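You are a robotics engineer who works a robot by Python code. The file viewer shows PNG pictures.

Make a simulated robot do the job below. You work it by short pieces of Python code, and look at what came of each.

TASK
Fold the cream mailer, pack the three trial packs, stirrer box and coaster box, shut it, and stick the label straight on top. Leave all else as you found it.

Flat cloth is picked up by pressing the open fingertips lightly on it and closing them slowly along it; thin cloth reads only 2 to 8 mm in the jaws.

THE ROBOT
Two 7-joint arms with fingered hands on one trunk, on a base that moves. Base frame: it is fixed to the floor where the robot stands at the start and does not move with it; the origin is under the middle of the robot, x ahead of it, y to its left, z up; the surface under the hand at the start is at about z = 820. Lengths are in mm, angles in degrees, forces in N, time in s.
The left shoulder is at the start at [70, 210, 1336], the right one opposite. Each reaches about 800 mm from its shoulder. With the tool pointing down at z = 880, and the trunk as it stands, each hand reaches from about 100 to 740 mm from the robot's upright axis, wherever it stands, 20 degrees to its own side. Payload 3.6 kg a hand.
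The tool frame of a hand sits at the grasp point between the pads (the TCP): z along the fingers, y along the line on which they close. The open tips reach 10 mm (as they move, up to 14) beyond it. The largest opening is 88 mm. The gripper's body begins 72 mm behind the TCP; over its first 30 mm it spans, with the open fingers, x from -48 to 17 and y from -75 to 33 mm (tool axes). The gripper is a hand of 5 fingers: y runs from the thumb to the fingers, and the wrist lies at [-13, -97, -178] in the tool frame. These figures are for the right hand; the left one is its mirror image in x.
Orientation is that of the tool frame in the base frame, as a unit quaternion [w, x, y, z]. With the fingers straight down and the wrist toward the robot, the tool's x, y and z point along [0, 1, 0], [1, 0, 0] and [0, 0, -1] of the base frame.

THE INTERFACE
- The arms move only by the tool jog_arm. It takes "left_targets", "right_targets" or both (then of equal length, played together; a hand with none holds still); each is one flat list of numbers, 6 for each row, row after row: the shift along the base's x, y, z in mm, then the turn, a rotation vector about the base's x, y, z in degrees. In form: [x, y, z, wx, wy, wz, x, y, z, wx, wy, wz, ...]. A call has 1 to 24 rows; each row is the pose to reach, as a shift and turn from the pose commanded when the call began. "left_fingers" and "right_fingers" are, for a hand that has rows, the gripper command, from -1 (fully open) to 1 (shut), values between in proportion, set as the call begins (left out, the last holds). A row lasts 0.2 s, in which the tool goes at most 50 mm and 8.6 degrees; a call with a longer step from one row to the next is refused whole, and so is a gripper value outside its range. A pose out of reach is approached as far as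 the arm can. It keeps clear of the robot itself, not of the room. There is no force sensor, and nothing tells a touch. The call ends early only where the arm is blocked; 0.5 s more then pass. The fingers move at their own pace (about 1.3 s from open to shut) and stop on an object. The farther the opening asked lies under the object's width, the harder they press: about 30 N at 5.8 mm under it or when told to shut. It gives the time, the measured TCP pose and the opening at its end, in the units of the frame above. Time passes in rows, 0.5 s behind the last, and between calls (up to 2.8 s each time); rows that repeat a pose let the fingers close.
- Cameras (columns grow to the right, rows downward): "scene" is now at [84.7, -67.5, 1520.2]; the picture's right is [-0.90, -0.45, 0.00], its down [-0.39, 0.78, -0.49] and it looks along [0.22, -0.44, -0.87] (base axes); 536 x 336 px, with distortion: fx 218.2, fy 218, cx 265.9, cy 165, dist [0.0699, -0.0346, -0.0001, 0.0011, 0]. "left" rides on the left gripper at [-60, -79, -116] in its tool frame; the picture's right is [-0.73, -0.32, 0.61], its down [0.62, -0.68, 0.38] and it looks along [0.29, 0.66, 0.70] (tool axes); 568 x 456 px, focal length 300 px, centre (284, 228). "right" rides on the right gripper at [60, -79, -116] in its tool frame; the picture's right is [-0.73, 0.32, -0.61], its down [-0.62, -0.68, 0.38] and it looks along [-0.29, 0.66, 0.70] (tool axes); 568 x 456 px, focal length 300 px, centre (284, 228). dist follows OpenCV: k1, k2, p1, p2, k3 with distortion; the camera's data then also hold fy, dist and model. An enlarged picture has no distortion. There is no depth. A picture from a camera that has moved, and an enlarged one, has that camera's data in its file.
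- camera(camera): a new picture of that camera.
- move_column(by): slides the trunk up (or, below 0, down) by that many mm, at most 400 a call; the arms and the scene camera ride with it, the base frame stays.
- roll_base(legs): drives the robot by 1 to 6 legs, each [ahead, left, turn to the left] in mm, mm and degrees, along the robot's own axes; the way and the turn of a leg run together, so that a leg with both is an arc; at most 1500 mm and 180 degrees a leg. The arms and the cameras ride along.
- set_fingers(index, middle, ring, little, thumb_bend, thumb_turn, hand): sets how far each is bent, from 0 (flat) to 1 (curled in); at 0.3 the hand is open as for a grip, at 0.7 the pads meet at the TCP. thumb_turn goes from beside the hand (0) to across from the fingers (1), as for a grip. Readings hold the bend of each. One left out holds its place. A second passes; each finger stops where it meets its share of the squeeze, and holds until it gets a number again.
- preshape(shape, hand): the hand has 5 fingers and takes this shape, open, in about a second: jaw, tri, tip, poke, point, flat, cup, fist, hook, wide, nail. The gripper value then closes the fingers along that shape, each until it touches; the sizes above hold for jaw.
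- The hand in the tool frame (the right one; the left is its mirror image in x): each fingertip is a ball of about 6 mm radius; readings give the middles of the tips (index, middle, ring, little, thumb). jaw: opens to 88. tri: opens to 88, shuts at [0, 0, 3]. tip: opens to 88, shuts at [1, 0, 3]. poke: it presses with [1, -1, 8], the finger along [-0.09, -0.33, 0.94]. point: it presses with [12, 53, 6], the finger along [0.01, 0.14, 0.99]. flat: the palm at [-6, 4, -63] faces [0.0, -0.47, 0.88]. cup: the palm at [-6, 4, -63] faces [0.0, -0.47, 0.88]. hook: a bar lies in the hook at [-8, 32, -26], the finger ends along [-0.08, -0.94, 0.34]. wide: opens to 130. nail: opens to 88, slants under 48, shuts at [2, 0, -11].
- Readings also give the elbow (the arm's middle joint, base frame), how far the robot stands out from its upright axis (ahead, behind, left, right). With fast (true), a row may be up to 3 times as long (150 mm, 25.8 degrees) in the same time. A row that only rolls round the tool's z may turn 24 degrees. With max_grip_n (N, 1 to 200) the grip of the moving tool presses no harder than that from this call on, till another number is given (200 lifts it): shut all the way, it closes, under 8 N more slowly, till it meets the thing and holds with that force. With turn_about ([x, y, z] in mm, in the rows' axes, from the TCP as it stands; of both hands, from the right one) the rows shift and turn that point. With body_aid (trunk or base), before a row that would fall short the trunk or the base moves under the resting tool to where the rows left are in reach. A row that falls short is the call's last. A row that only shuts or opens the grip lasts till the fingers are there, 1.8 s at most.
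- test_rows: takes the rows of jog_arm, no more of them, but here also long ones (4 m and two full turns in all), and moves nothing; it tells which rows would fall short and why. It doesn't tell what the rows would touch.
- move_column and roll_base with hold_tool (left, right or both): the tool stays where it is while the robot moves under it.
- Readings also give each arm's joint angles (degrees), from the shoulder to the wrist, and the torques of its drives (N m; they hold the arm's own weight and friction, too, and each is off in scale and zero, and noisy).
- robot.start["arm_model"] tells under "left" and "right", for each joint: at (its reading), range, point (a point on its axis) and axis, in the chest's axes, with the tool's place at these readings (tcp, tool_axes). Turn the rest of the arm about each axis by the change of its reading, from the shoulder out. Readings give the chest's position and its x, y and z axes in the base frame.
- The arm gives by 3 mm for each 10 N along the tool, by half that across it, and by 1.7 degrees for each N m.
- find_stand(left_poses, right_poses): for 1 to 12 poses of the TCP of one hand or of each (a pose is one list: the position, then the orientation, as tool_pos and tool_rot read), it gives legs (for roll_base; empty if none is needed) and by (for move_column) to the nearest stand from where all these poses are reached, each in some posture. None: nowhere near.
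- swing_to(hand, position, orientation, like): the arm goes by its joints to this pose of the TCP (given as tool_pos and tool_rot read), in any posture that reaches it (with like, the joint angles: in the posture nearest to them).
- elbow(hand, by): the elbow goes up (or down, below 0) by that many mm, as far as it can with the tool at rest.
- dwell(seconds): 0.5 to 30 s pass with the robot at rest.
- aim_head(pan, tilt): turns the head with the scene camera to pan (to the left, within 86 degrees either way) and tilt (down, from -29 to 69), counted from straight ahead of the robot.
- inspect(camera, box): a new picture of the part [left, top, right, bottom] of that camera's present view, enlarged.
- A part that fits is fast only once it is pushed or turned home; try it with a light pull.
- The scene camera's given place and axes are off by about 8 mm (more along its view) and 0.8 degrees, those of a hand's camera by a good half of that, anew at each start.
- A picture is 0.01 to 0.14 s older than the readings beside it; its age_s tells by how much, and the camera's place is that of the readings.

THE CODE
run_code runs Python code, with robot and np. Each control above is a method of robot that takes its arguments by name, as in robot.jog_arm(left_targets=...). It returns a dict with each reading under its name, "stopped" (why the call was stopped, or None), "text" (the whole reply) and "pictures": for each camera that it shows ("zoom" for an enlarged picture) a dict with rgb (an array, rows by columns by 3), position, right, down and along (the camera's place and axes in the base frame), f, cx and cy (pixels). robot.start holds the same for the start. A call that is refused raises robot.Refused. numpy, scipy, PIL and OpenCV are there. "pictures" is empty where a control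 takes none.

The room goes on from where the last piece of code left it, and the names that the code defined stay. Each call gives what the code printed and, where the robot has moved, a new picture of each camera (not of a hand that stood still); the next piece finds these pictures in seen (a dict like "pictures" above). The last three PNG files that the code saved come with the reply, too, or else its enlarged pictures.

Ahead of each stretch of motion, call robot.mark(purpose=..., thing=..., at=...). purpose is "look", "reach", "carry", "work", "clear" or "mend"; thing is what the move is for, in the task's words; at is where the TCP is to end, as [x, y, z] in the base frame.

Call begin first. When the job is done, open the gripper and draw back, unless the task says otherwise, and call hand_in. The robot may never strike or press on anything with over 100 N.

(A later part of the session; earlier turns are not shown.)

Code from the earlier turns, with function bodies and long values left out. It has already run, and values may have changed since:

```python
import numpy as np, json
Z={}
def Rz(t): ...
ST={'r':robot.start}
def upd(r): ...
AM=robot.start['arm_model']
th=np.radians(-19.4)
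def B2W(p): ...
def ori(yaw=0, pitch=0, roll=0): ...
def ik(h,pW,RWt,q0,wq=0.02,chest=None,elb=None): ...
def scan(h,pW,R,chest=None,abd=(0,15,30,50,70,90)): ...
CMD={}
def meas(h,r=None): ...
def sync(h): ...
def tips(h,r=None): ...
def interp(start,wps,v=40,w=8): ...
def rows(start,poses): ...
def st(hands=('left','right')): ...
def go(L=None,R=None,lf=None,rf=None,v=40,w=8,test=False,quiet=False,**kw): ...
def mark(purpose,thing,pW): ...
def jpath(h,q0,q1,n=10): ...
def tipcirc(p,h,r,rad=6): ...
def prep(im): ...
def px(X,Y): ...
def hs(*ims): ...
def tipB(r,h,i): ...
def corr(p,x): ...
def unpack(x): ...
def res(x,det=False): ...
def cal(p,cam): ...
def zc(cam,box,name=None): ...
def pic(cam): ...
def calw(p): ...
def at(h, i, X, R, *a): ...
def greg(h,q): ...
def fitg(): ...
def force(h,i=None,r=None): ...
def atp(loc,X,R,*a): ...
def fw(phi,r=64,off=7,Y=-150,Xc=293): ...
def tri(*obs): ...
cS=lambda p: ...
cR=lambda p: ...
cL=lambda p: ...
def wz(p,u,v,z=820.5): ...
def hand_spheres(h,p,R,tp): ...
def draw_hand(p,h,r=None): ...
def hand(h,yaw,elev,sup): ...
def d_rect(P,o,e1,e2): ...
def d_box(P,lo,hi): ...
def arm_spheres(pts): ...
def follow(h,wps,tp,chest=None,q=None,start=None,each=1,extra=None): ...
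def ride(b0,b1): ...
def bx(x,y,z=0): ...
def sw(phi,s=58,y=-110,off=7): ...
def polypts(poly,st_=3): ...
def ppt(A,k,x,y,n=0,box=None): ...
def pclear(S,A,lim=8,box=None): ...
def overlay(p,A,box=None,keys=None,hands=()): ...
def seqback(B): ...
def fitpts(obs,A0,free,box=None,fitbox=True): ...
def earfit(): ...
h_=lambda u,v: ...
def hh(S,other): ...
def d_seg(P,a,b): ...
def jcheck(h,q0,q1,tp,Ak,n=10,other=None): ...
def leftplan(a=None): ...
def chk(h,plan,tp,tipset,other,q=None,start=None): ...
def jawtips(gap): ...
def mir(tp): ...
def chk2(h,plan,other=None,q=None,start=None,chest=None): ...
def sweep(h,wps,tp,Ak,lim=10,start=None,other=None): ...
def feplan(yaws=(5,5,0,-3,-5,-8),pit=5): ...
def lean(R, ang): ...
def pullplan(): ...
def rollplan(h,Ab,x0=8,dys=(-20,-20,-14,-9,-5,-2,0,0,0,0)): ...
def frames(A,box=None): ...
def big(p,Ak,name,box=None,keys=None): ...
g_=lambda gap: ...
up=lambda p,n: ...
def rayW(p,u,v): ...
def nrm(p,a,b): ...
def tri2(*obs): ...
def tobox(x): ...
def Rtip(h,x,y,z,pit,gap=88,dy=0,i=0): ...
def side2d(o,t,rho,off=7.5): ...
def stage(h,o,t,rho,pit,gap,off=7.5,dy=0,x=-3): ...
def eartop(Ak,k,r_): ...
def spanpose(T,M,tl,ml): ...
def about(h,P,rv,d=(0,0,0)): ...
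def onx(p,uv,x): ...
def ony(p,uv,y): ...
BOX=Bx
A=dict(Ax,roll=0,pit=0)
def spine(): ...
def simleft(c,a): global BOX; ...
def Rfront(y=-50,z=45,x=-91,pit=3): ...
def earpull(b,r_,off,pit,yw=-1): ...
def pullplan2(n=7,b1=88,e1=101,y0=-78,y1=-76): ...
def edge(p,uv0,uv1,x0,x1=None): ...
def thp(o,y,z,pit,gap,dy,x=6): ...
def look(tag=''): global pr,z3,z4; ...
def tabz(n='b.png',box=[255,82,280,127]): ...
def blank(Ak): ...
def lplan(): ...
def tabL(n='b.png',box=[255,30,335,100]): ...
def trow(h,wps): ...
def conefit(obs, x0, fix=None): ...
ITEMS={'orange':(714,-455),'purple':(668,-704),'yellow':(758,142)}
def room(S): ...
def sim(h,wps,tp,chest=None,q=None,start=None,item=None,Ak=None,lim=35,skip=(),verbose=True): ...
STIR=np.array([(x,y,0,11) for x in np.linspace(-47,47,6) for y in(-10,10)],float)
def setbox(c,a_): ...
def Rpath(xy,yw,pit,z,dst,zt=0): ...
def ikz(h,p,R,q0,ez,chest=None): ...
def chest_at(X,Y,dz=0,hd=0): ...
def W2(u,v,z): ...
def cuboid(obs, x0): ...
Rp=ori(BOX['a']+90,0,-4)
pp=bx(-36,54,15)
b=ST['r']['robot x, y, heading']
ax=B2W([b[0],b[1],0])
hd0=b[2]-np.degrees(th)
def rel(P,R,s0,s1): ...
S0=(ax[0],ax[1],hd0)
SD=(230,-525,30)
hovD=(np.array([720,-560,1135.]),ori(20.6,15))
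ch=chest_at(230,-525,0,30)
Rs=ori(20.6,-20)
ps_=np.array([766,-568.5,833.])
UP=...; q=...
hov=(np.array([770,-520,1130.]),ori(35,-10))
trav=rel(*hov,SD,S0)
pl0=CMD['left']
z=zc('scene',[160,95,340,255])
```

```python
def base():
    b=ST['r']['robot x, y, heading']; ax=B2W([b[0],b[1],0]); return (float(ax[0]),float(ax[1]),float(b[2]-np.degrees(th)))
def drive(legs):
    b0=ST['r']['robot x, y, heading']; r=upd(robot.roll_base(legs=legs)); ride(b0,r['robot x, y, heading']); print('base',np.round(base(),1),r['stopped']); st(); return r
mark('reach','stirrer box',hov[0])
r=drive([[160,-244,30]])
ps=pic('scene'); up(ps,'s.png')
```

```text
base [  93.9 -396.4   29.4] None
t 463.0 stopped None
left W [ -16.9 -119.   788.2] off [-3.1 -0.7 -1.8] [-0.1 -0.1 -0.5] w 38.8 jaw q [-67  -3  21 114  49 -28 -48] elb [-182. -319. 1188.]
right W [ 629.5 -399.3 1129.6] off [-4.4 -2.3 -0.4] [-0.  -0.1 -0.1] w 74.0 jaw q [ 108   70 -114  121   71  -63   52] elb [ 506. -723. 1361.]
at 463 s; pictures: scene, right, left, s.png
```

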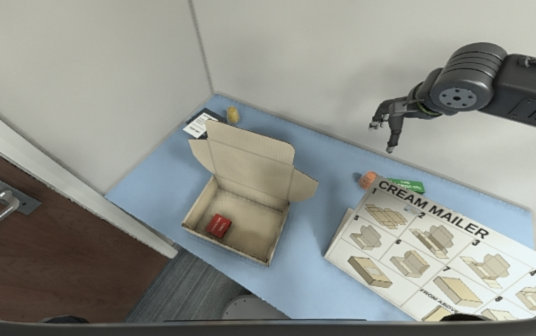

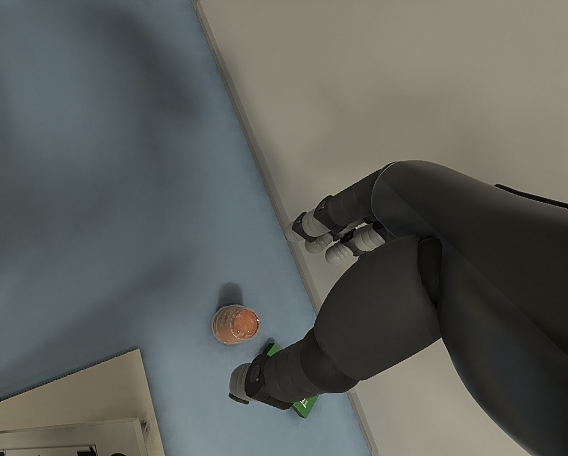

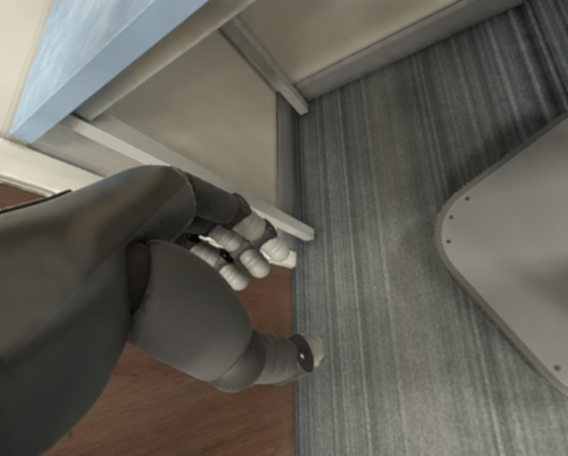

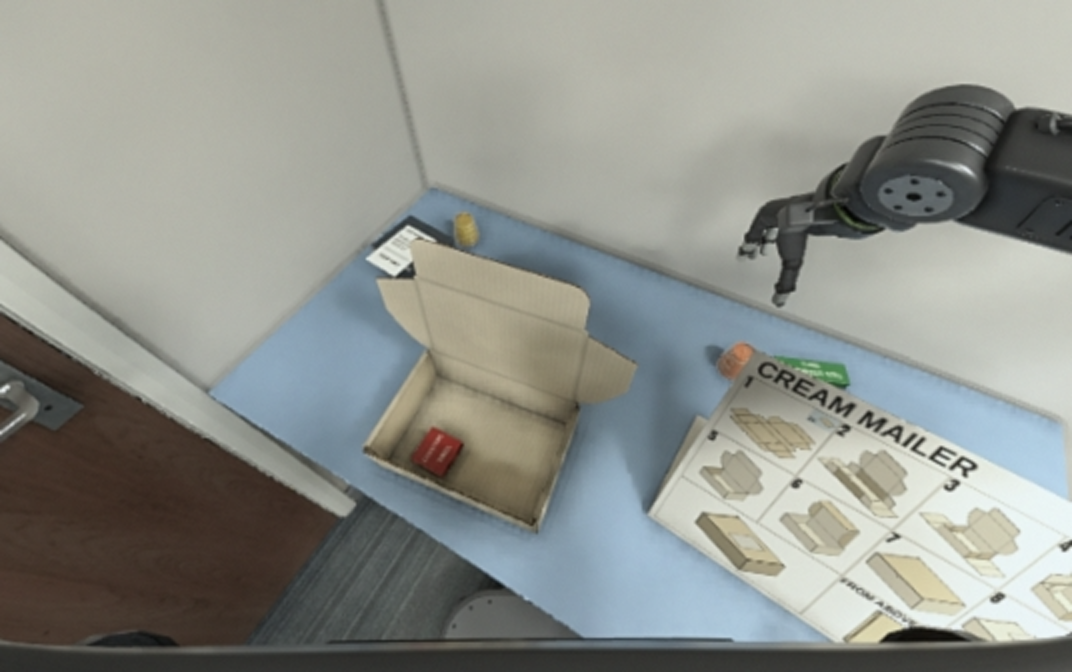

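```python
def leg_to(X,Y,hd=None):
    x,y,h=base(); hd=h if hd is None else hd; t=np.radians(hd-h); d=Rz(-np.radians(h)-t/2)@np.array([X-x,Y-y,0])
    k=1 if abs(t)<1e-4 else (t/2)/np.sin(t/2)
    return [float(round(d[0]*k)),float(round(d[1]*k)),float(round(hd-h,1))]
print(leg_to(230,-525))
r=drive([leg_to(230,-525)])
ps=pic('scene'); up(ps,'s.png'); pr=pic('right'); up(pr,'r.png')
```

```text
[55.0, -179.0, 0.0]
base [ 219.5 -514.    29.5] stopped in leg 1: the robot was blocked; the commanded pose is now the measured one
t 466.6 stopped stopped in leg 1: the robot was blocked; the commanded pose is now the measured one
left W [ 110.8 -239.3  789.9] off [-0.5 -3.2 -0.1] [ 0.3  0.1 -0.4] w 38.8 jaw q [-67  -3  21 114  49 -28 -48] elb [ -58. -438. 1188.]
right W [ 758.9 -519.4 1126.6] off [-0.5 -5.8 -3.4] [ 0.2  0.1 -0.2] w 74.0 jaw q [ 108   70 -114  121   71  -63   52] elb [ 630. -842. 1360.]
at 467 s; pictures: scene, right, left, s.png, r.png
```

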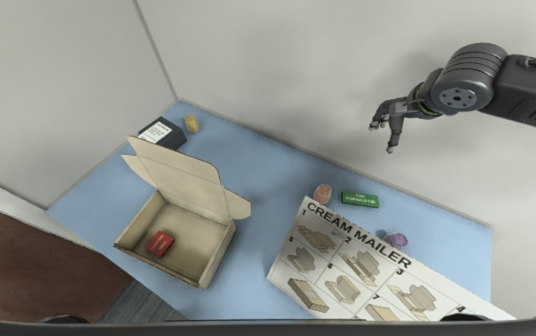

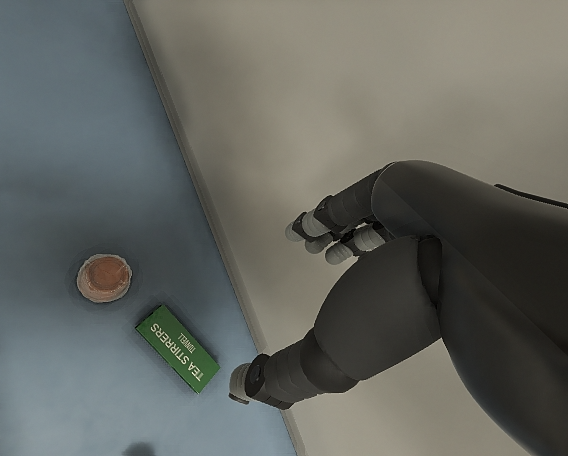

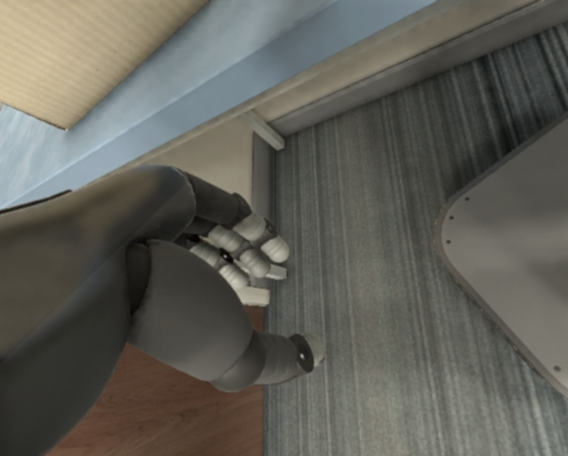

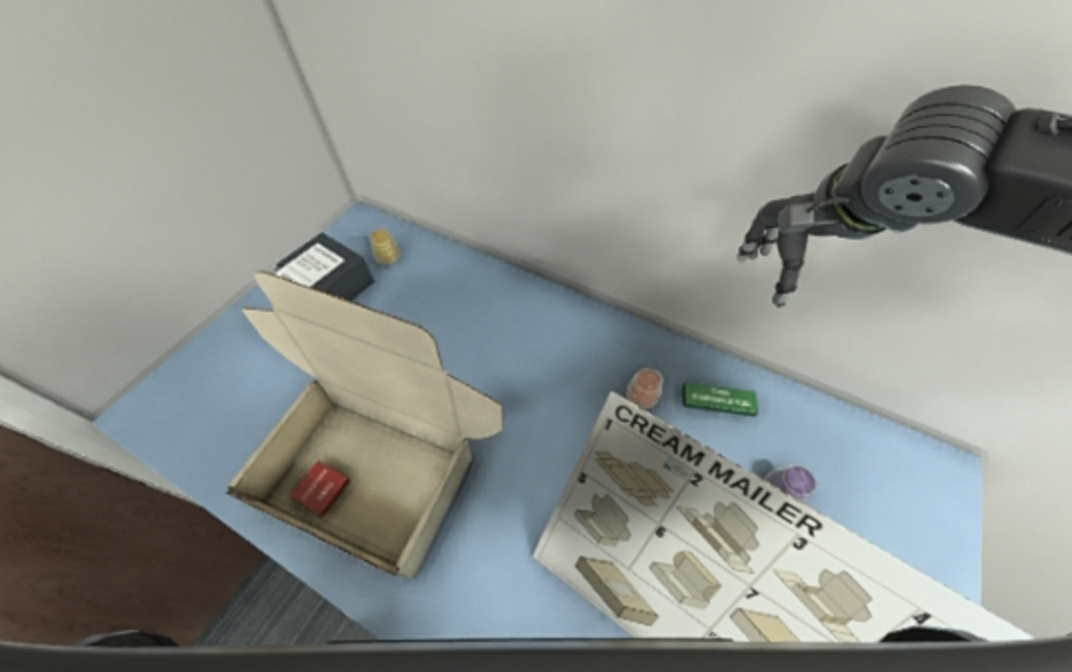

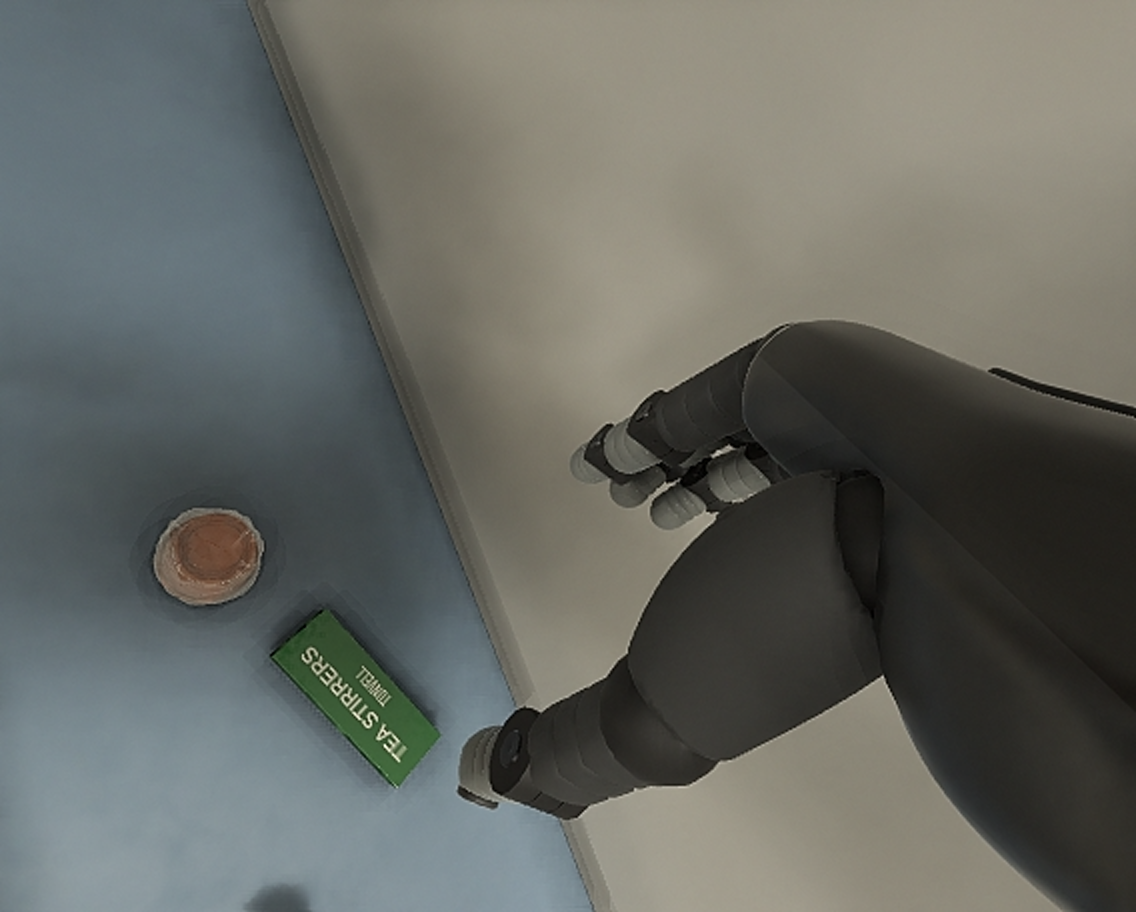

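```python
sync('left');sync('right')
z1=zc('scene',[300,170,420,255],'goodsD'); up(z1,'a.png')
z2=zc('right',[65,240,230,400],'goodsR'); up(z2,'b.png')
z3=zc('scene',[95,125,275,300],'boxD'); big(z3,A,'c.png',None) if False else None
```

```text
at 467 s; pictures: a.png, b.png
```

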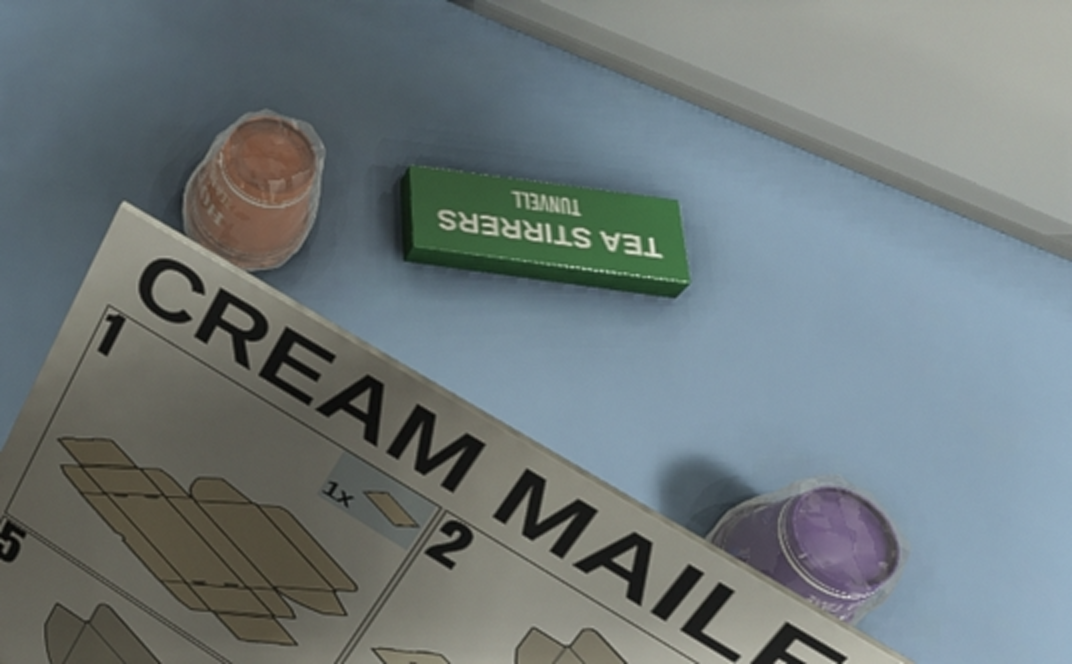

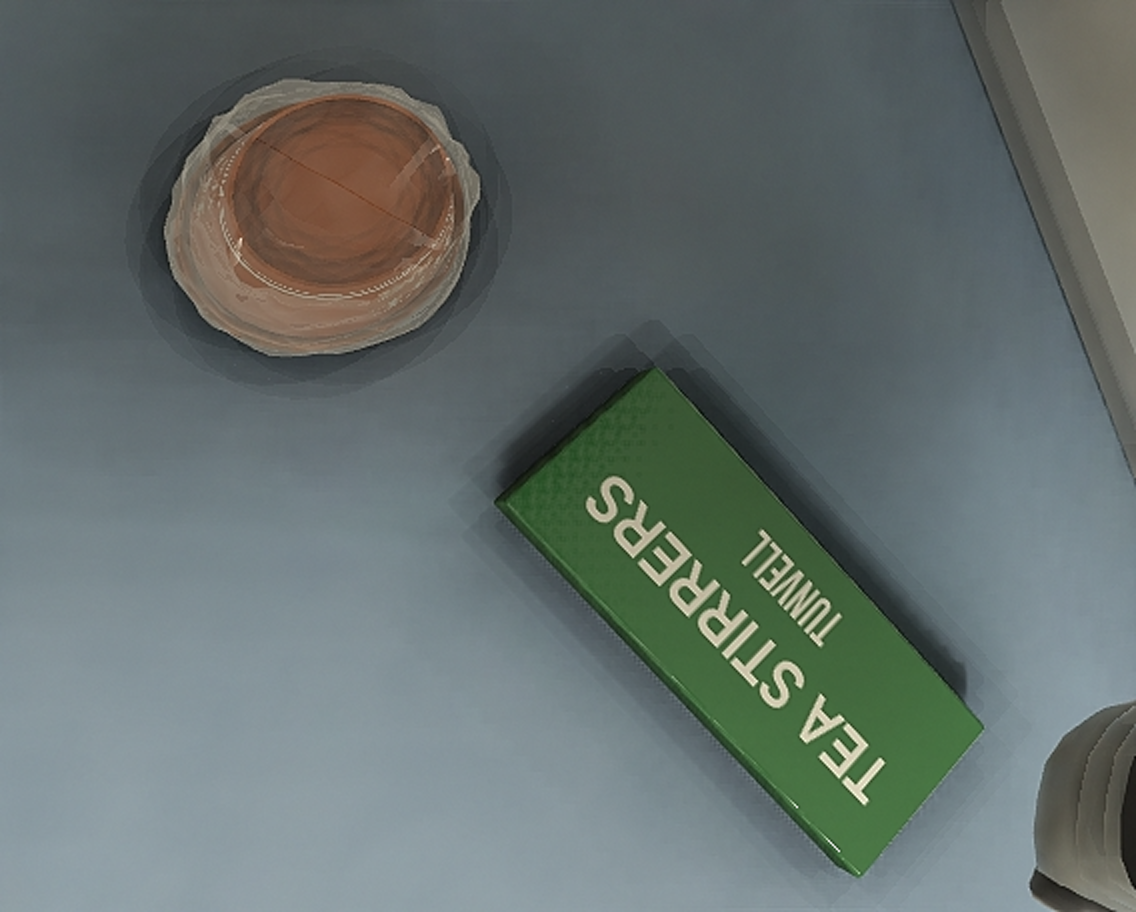

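```python
oS=[(z1,(1,1,1),(410,167)),(z1,(1,-1,1),(680,198)),(z1,(-1,-1,1),(690,281)),(z1,(-1,1,1),(413,247)),(z1,(-1,1,0),(404,260)),(z1,(-1,-1,0),(676,297))]
oR=[(z2,(1,1,1),(657,367)),(z2,(1,-1,1),(984,728)),(z2,(-1,-1,1),(860,876)),(z2,(-1,1,1),(503,502))]
print(cuboid(oS,[766,-568,20,39,114,20]));print(cuboid(oS+oR,[766,-568,20,39,114,20]))
print([wz(z2,u/2,v/2,839) for _,_,(u,v) in oR])
conefit([(z2,'top',[(350,96),(455,190),(340,290),(230,200),(260,125),(425,120),(420,262),(262,268)])],[714,-455,26,19,60])
conefit([(z1,'top',[(268,118),(314,157),(268,198),(222,160)])],[714,-455,26,19,60])
conefit([(z2,'top',[(350,96),(455,190),(340,290),(230,200),(260,125),(425,120),(420,262),(262,268)]),(z1,'top',[(268,118),(314,157),(268,198),(222,160)]),(z2,'bot',[(166,235),(200,320),(285,355),(380,338)]),(z1,'bot',[(183,210),(255,270),(300,250)])],[714,-455,26,19,60])
conefit([(z1,'top',[(835,487),(897,548),(850,594),(791,530)])],[668,-704,26,18.5,59],fix=True)
big(z3,A,'c.png')
print([wz(z1,123/2,201/2,1084)], wz(ps,535/2,556/2,826))
```

```text
(array([ 770.4, -573.4,   20.9,   38.8,  114.9,   15.3]), np.float64(0.7))
(array([ 767.8, -573. ,   20.8,   38.2,  114.1,   18.2]), np.float64(2.2))
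[array([ 765.3, -513. ,  839. ]), array([ 804.5, -619. ,  839. ]), array([ 768.4, -632.4,  839. ]), array([ 728.5, -526.5,  839. ])]
[ 714.3 -461.6   26.    17.3   79.9] res 0.7
[ 713.9 -456.8   26.    18.9   61.6] res 0.4
[ 716.6 -458.2   27.2   18.7   56.3] res 2.4
[ 669.7 -694.7   26.    18.7   59. ] res 0.9
[array([ 560.8, -426.4, 1084. ])] [ 410.  -415.6  826. ]
at 467 s; pictures: c.png
```

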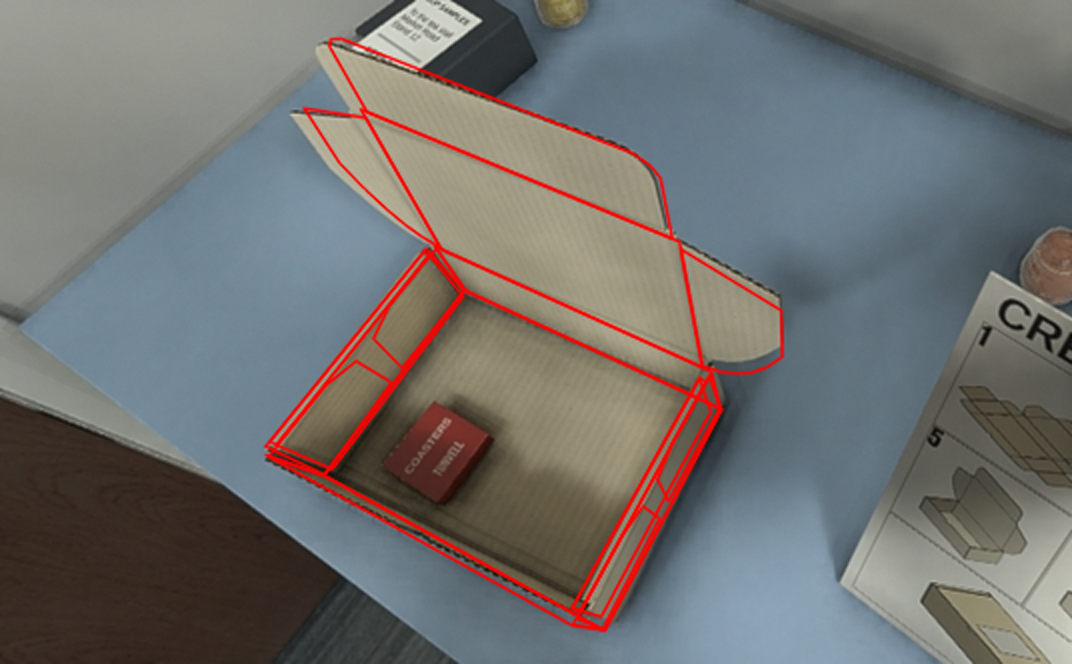

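```python
ITEMS.update(orange=(715,-458),purple=(669.7,-695))
Rs=ori(20.8,-2,-3);ps_=np.array([767.5,-573,834.])+Rz(np.radians(20.8))@[0,5,0]
P1=[(ps_+[0,0,170],ori(22,-6,-2)),(ps_+[0,0,70],Rs),(ps_,Rs)]
q=sim('right',P1,jawtips(60),lim=60)
Rpl=ori(BOX['a'],-2,-3);ppl=bx(-29,-42+5,15.5)
print(STIR)
P2=[(ps_+[0,0,110],Rs),(np.array([690,-440,1060.]),ori(30,0)),(np.array([560,-400,1150.]),ori(25,0)),(np.array([400,-330,1100.]),ori(15,0)),(ppl+[-5,-10,130],Rpl),(ppl+[0,0,90],Rpl),(ppl,Rpl)]
q2=sim('right',P2,jawtips(40),q=q,start=(ps_,Rs),item=STIR,lim=45)
```

```text
0 [ 766. -568. 1004.] [  92   72 -121  119   41  -54   75] e0 elb [ 623. -854. 1323.] {'h:bwall': 54}
1 [ 766. -568.  904.] [  75   63 -122  109   18  -48   95] e0 elb [ 640. -820. 1278.] {'h:bwall': 54}
2 [ 766. -568.  834.] [  65   56 -120   96   10  -43  104] e0 elb [ 644. -790. 1238.] {'h:table': 4, 'h:bwall': 56}
[[-47.  -10.    0.   11. ]
 [-47.   10.    0.   11. ]
 [-28.2 -10.    0.   11. ]
 [-28.2  10.    0.   11. ]
 [ -9.4 -10.    0.   11. ]
 [ -9.4  10.    0.   11. ]
 [  9.4 -10.    0.   11. ]
 [  9.4  10.    0.   11. ]
 [ 28.2 -10.    0.   11. ]
 [ 28.2  10.    0.   11. ]
 [ 47.  -10.    0.   11. ]
 [ 47.   10.    0.   11. ]]
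0 [ 766. -568.  944.] [  81   67 -121  115   24  -51   89] e0 elb [ 633. -836. 1296.] {'h:table': 26, 'i:table': 22, 'i:orange': 37}
1 [ 690. -440. 1060.] [  92   55 -113  131   37  -69   90] e0 elb [ 668. -772. 1328.] {}
2 [ 560. -400. 1150.] [ 120   26 -117  144   64  -81  125] e4 elb [ 657. -637. 1464.] {'h:sheet': 31, 'i:sheet': 36}
3 [ 400. -330. 1100.] [ 123  -22 -110  129   84  -81  163] e3 elb [ 515. -429. 1477.] {'h:torso': -35, 'i:sheet': 41}
4 [ 344. -189.  968.] [  80  -23 -116   91   61  -81  145] e58 elb [ 540. -409. 1274.] {'h:torso': -7}
5 [ 349. -179.  928.] [  70  -23 -118   84   52  -81  140] e57 elb [ 528. -417. 1229.] {'h:box': 37, 'i:box': 37}
6 [ 349. -179.  838.] [  44  -23 -113   63   26  -81  128] e54 elb [ 465. -451. 1130.] {'h:table': 8, 'h:box': 4, 'a:sheet': 43, 'i:table': 3, 'i:box': 0}
at 467 s; pictures: none, as the robot has not moved
```

```python
Rs=ori(20.8,0,4);ps_=np.array([767.5,-573,832.5])+Rz(np.radians(20.8))@[0,5,0]
P1=[(ps_+[0,0,170],ori(22,-5,2)),(ps_+[0,0,70],Rs),(ps_,Rs)]
q=sim('right',P1,jawtips(60),lim=60)
Rpl=ori(BOX['a']+90,0,4);ppl=bx(-3-5,-12,13.5)
ST2=STIR+[-5,0,4,0]
P2=[(ps_+[0,0,90],Rs),(np.array([700,-450,1030.]),ori(45,0,4)),(np.array([590,-345,1095.]),ori(72,0,4)),(np.array([450,-290,1100.]),ori(90,0,4)),(ppl+[0,-30,170],Rpl),(ppl+[0,0,95],Rpl),(ppl,Rpl)]
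q2=sim('right',P2,jawtips(40),q=q,start=(ps_,Rs),item=ST2,lim=45)
```

```text
0 [ 766. -568. 1002.] [  91   74 -121  119   41  -49   76] e0 elb [ 615. -863. 1321.] {'h:bwall': 54}
1 [ 766. -568.  902.] [  72   67 -119  108   12  -40  101] e0 elb [ 629. -837. 1275.] {'h:bwall': 54}
2 [ 766. -568.  832.] [  60   59 -116   95    2  -35  111] e0 elb [ 634. -808. 1233.] {'h:table': 2, 'h:bwall': 56}
0 [ 766. -568.  922.] [  74   69 -119  111   16  -41   97] e0 elb [ 625. -845. 1284.] {'h:table': 25, 'i:table': 16, 'i:orange': 42}
1 [ 700. -450. 1030.] [  92   61 -119  126   37  -47   74] e0 elb [ 654. -804. 1324.] {}
2 [ 590. -345. 1095.] [ 100   41 -114  130   52  -46   64] e0 elb [ 684. -704. 1365.] {'h:sheet': 35}
3 [ 450. -290. 1100.] [  97   19 -108  131   50  -51   69] e0 elb [ 675. -583. 1361.] {'h:box': 2, 'i:box': 20}
4 [ 368. -183. 1006.] [  82   -7 -112  103   43  -48   68] e0 elb [ 605. -462. 1283.] {'h:box': 15, 'h:torso': 44, 'i:box': 5}
5 [ 368. -153.  931.] [  73  -13 -118   86   39  -40   65] e0 elb [ 573. -447. 1235.] {'a:box': 34, 'i:box': 38}
6 [ 368. -153.  836.] [  60  -17 -125   68   32  -30   63] e0 elb [ 534. -451. 1174.] {'h:table': 6, 'h:box': 2, 'a:sheet': 25, 'a:box': 12, 'i:table': -3, 'i:box': -7}
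at 467 s; pictures: none, as the robot has not moved
```

```python
Rs=ori(20.8,0,-2);ps_=np.array([767.5,-573,833.5])+Rz(np.radians(20.8))@[0,6,0]
P1=[(ps_+[0,0,170],ori(22,-5,-2)),(ps_+[0,0,70],Rs),(ps_,Rs)]
q=sim('right',P1,jawtips(60),lim=60)
Rpl=ori(BOX['a']+90,0,-2);ppl=bx(-6-6,-12,14.5)
ST2=STIR+[-6,0,4,0]
P2=[(ps_+[0,0,90],Rs),(np.array([700,-470,1050.]),ori(40,0,-2)),(np.array([590,-395,1135.]),ori(60,0,-2)),(np.array([440,-365,1120.]),ori(78,0,-2)),(np.array([360,-280,1050.]),ori(90,0,-2)),(ppl+[-3,-25,140],Rpl),(ppl+[0,0,95],Rpl),(ppl,Rpl)]
q2=sim('right',P2,jawtips(40),q=q,start=(ps_,Rs),item=ST2,lim=45)
go(R=P1+P2,test=True)
```

```text
0 [ 765. -567. 1004.] [  92   72 -121  120   39  -54   77] e0 elb [ 622. -855. 1322.] {'h:bwall': 55}
1 [ 765. -567.  904.] [  74   64 -121  109   14  -47   98] e0 elb [ 637. -824. 1275.] {'h:bwall': 55}
2 [ 765. -567.  834.] [  63   56 -120   96    5  -43  108] e0 elb [ 642. -794. 1235.] {'h:table': 4, 'h:bwall': 57}
0 [ 765. -567.  924.] [  76   66 -121  112   17  -49   95] e0 elb [ 634. -832. 1284.] {'h:table': 27, 'i:table': 19, 'i:orange': 42}
1 [ 700. -470. 1050.] [  94   62 -117  131   36  -59   77] e0 elb [ 651. -811. 1330.] {}
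2 [ 590. -395. 1135.] [ 103   48 -109  142   52  -65   74] e0 elb [ 676. -737. 1377.] {'h:sheet': 39, 'i:sheet': 25}
3 [ 440. -365. 1120.] [  97   20 -102  144   53  -74   82] e20 elb [ 676. -586. 1362.] {'h:sheet': 40, 'h:torso': 11, 'i:sheet': 32}
4 [ 360. -280. 1050.] [  85   -1 -110  130   35  -72   83] e11 elb [ 628. -487. 1298.] {'h:torso': -19}
5 [ 361. -178.  977.] [  79  -12 -115  100   36  -53   70] e0 elb [ 586. -448. 1263.] {'h:torso': 6}
6 [ 364. -153.  932.] [  73  -16 -119   87   35  -46   67] e0 elb [ 563. -438. 1236.] {'i:box': 34}
7 [ 364. -153.  837.] [  60  -19 -126   70   27  -37   67] e0 elb [ 526. -445. 1175.] {'h:table': 8, 'h:box': 4, 'a:sheet': 33, 'a:box': 29, 'i:table': 0, 'i:box': -4}
38 rows: right hand would fall short: row 14, 15, 16, 17, 18 (row 14: joint 4 at its end (1 is at the shoulder); short by 31.0 mm and 4.0 degrees; another posture of the arm reaches the last pose; with body_aid the robot looks for a place from which the rows are in reach)
right fingertips at the last pose, as now bent (base frame): [[297.0, -224.0, 833.0], [311.0, -226.0, 835.0], [324.0, -230.0, 839.0], [336.0, -232.0, 852.0], [281.0, -304.0, 836.0]]
at 467 s; pictures: scene
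```

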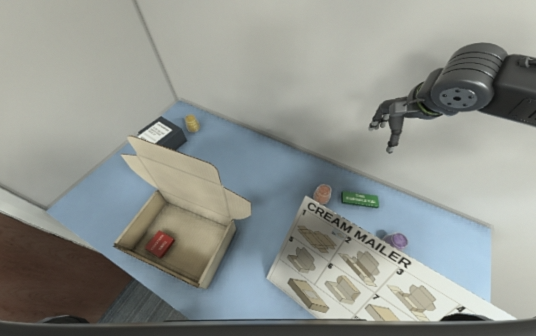

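```python
def transit(y0,ro):
    return [(np.array([690,-430,1040.]),ori(y0,0,ro)),(np.array([600,-330,1100.]),ori(75,0,ro)),(np.array([420,-320,1102.]),ori(92,0,ro)),(np.array([368,-255,1050.]),ori(95,0,ro))]
P2=[(ps_+[0,0,90],Rs)]+transit(48,-2)+[(ppl+[-2,-15,130],Rpl),(ppl+[0,0,95],Rpl),(ppl,Rpl)]
q2=sim('right',P2,jawtips(40),q=q,start=(ps_,Rs),item=ST2,lim=45,skip=('torso',))
go(R=P1+P2,test=True)
```

```text
0 [ 765. -567.  924.] [  76   66 -121  112   17  -49   95] e0 elb [ 634. -832. 1284.] {'h:table': 27, 'i:table': 19, 'i:orange': 42}
1 [ 690. -430. 1040.] [  93   55 -118  127   36  -55   75] e0 elb [ 668. -774. 1330.] {'h:sheet': 41}
2 [ 600. -330. 1100.] [ 101   37 -113  127   52  -49   60] e0 elb [ 685. -682. 1372.] {}
3 [ 420. -320. 1102.] [  96   15 -107  140   44  -63   75] e0 elb [ 670. -565. 1358.] {'h:box': 25, 'i:box': 40}
4 [ 368. -255. 1050.] [  88   -1 -110  124   39  -63   76] e0 elb [ 629. -485. 1313.] {'i:box': 41}
5 [ 362. -168.  967.] [  78  -13 -116   96   37  -50   69] e0 elb [ 579. -442. 1259.] {}
6 [ 364. -153.  932.] [  73  -16 -119   87   35  -46   67] e0 elb [ 563. -437. 1238.] {'i:box': 34}
7 [ 364. -153.  837.] [  60  -19 -126   70   27  -36   67] e0 elb [ 526. -444. 1177.] {'h:table': 8, 'h:box': 4, 'a:sheet': 34, 'a:box': 29, 'i:table': 0, 'i:box': -4}
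37 rows: every row is in reach
right fingertips at the last pose, as now bent (base frame): [[297.0, -224.0, 833.0], [311.0, -226.0, 835.0], [324.0, -230.0, 839.0], [336.0, -232.0, 852.0], [281.0, -304.0, 836.0]]
at 467 s; pictures: scene
```

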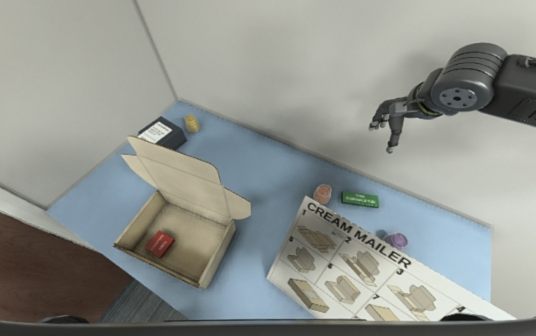

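```python
mark('reach','stirrer box',ps_)
r=go(R=[(P1[0][0],P1[0][1],45),(ps_+[0,0,55],Rs,40)],rf=g_(60))
pr=pic('right'); up(pr,'r.png')
```

```text
t 468.4 stopped None
left W [ 111.8 -239.8  789.1] off [ 1.  -0.5 -0.8] [-0.3 -0.2  0. ] w 38.8 jaw q [-67  -3  21 114  49 -28 -48] elb [ -56. -436. 1187.]
right W [ 762.4 -566.4  887.2] off [-2.9  1.  -1.3] [ 0.1 -0.   0.1] w 60.6 jaw q [  72   62 -122  108   11  -47  102] elb [ 644. -814. 1269.]
at 468 s; pictures: scene, right, r.png
```

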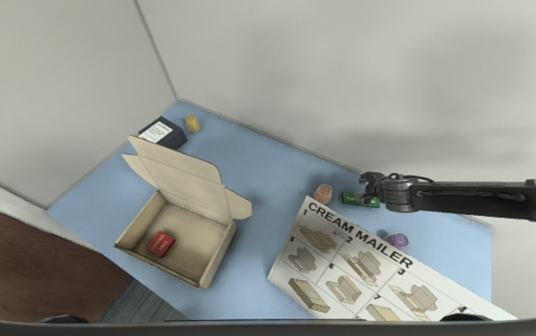

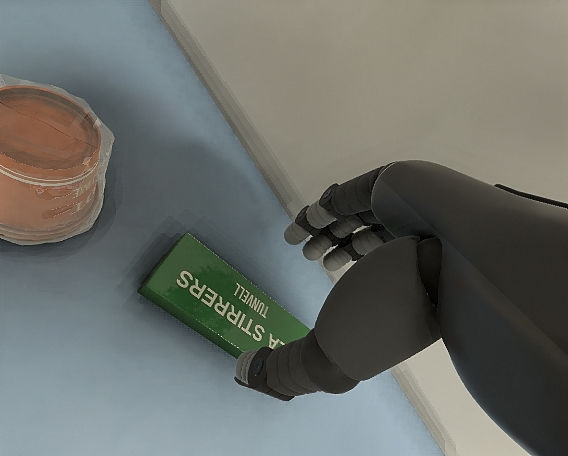

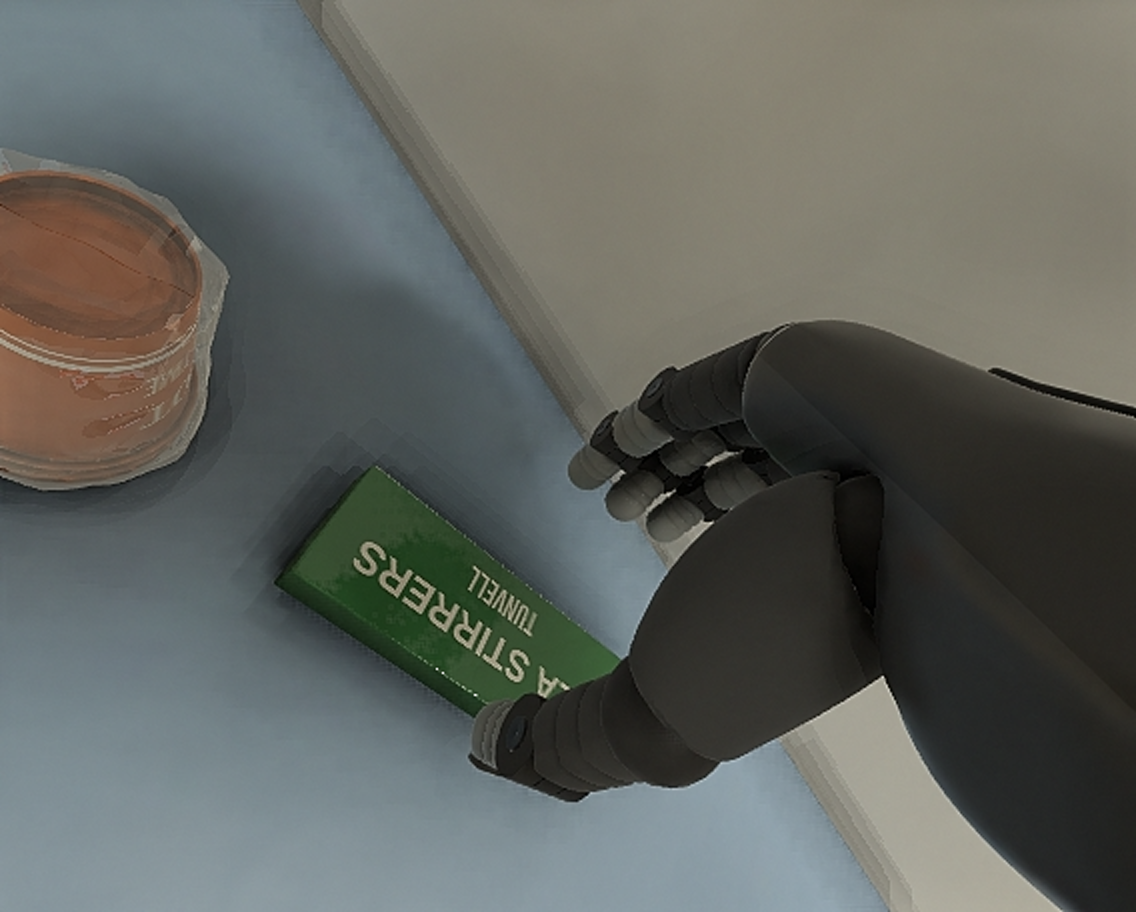

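```python
c1=wz(pr,376/2,465/2,836);c2=wz(pr,287/2,570/2,836);c3=wz(pr,275/2,581/2,820.5);c4=wz(pr,620/2,655/2,836)
print(c1,c2,c3,c4)
u=Rz(np.radians(20.8))
print([(u.T@(c-[767.5,-573,0])).round(1) for c in (c1,c2,c3,c4)])
Z['orR']=pr
conefit([(pr,'top',[(40,172),(150,203),(200,275),(165,325),(90,338),(10,312)]),(z2,'top',[(350,96),(455,190),(340,290),(230,200),(260,125),(425,120),(420,262),(262,268)]),(pr,'bot',[(50,488),(140,470),(190,430)])],[715,-458,26,19,60])
```

```text
[ 768.1 -513.3  836. ] [ 730.1 -525.8  836. ] [ 731.6 -526.1  820.5] [ 806.1 -613.5  836. ]
[array([ 21.8,  55.6, 836. ]), array([-18.2,  57.4, 836. ]), array([-16.9,  56.6, 820.5]), array([ 21.7, -51.6, 836. ])]
[ 716.9 -459.    26.3   18.1   58.4] res 1.8
at 468 s; pictures: none, as the robot has not moved
```

```python
ps2=ps_+u@[3.5,0,0]+[0,0,1.0]
r=go(R=[(ps2+[0,0,18],Rs,20),(ps2,Rs,9)],quiet=True);print(meas('right')[0].round(1),tips('right').round(1))
```

```text
[ 767.4 -566.3  835. ] [[ 798.5 -549.4  830.9]
 [ 804.4 -562.3  832.4]
 [ 808.8 -575.3  835.4]
 [ 816.1 -586.   847.7]
 [ 733.8 -580.1  832.3]]
at 470 s; pictures: scene, right
```

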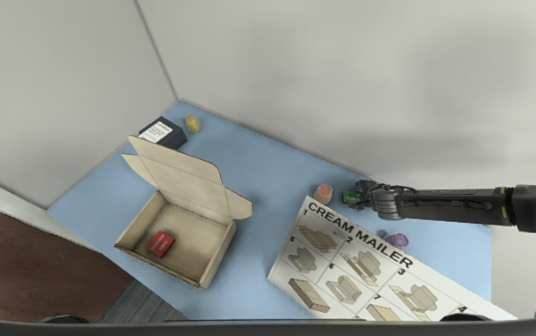

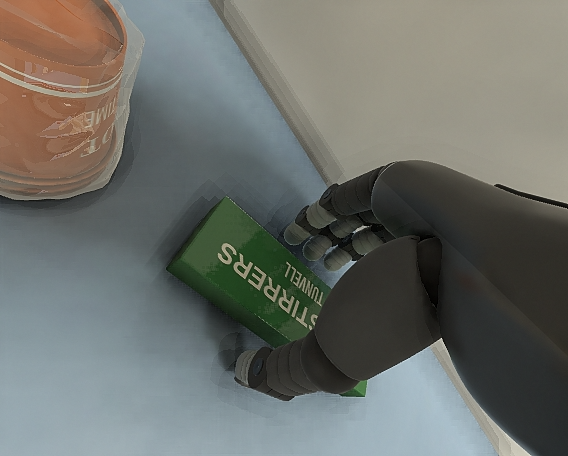

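```python
ps3=ps2+[0,0,-2]
r=go(R=[(ps3,Rs),(ps3,Rs)],quiet=True,rf=g_(52))
r=go(R=[(ps3,Rs)],rf=1,max_grip_n=9,quiet=True);print(r['right_width'],r['right_fingertips'],meas('right')[0].round(1))
mark('carry','stirrer box',ppl)
r=go(R=[(ps3+[0,0,12],Rs,8),(ps3+[0,0,80],Rs,30)]);print(r['right_fingertips'])
pr=pic('right'); up(pr,'r.png')
```

```text
33.4 [[4.4, 23.0, 4.1], [-10.2, 23.3, 3.4], [-22.6, 22.1, 0.4], [-36.5, 19.5, -10.5], [0.9, -24.4, 3.1]] [ 766.6 -565.8  833.1]
t 474.1 stopped None
left W [ 111.8 -239.7  789. ] off [ 1.  -0.4 -0.9] [-0.3 -0.2  0.1] w 38.8 jaw q [-67  -3  21 113  50 -28 -48] elb [ -56. -438. 1188.]
right W [ 766.3 -562.8  912. ] off [-2.4  3.3 -0.5] [ 0.1 -0.1  0.2] w 33.4 jaw q [  75   64 -122  111   15  -48   98] elb [ 642. -825. 1283.]
[[4.4, 23.0, 4.1], [-10.4, 21.4, 3.3], [-22.6, 22.1, 0.4], [-36.5, 19.5, -10.5], [0.9, -24.4, 3.1]]
at 474 s; pictures: scene, right, r.png
```

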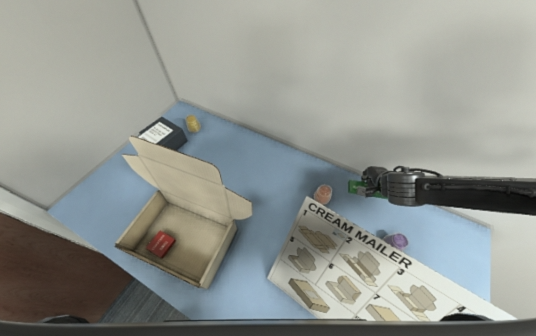

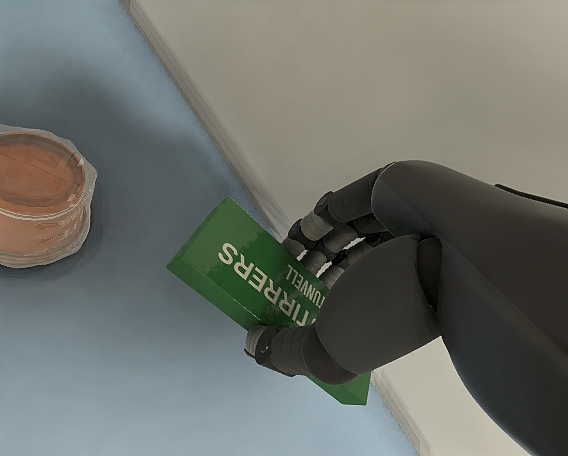

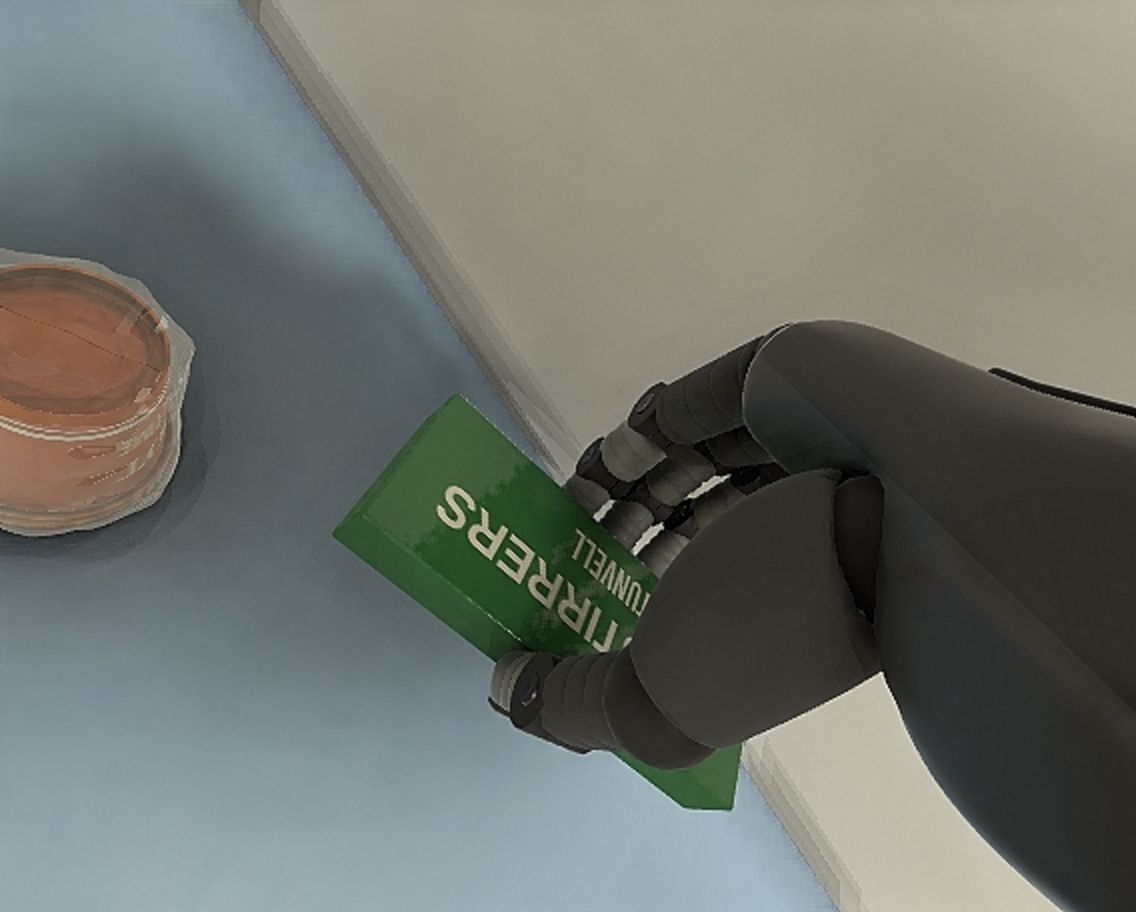

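```python
P2=[(np.array([755,-540,965.]),ori(26,0,-2))]+transit(48,-2)+[(ppl+[-2,-15,130],Rpl),(ppl+[0,0,92],Rpl,25)]
r=go(R=P2,v=40);print(r['right_fingertips'])
pr=pic('right'); up(pr,'r.png'); z=zc('scene',[95,125,275,300]); up(z,'s.png')
```

```text
t 479.6 stopped None
left W [ 110.2 -237.8  788.9] off [-0.5  1.5 -1. ] [-0.4 -0.2  0.1] w 38.8 jaw q [-67  -3  21 114  49 -28 -48] elb [ -57. -439. 1189.]
right W [ 361.3 -152.6  928.1] off [-2.8  0.4 -0.7] [0.1 0.1 0. ] w 34.3 jaw q [ 51  -8 -99  88  26 -58  42] elb [ 545. -486. 1140.]
[[4.1, 22.0, 2.6], [-8.7, 21.8, 2.6], [-22.6, 22.1, 0.4], [-36.5, 19.5, -10.5], [-0.8, -25.5, 1.3]]
at 480 s; pictures: scene, right, r.png, s.png
```

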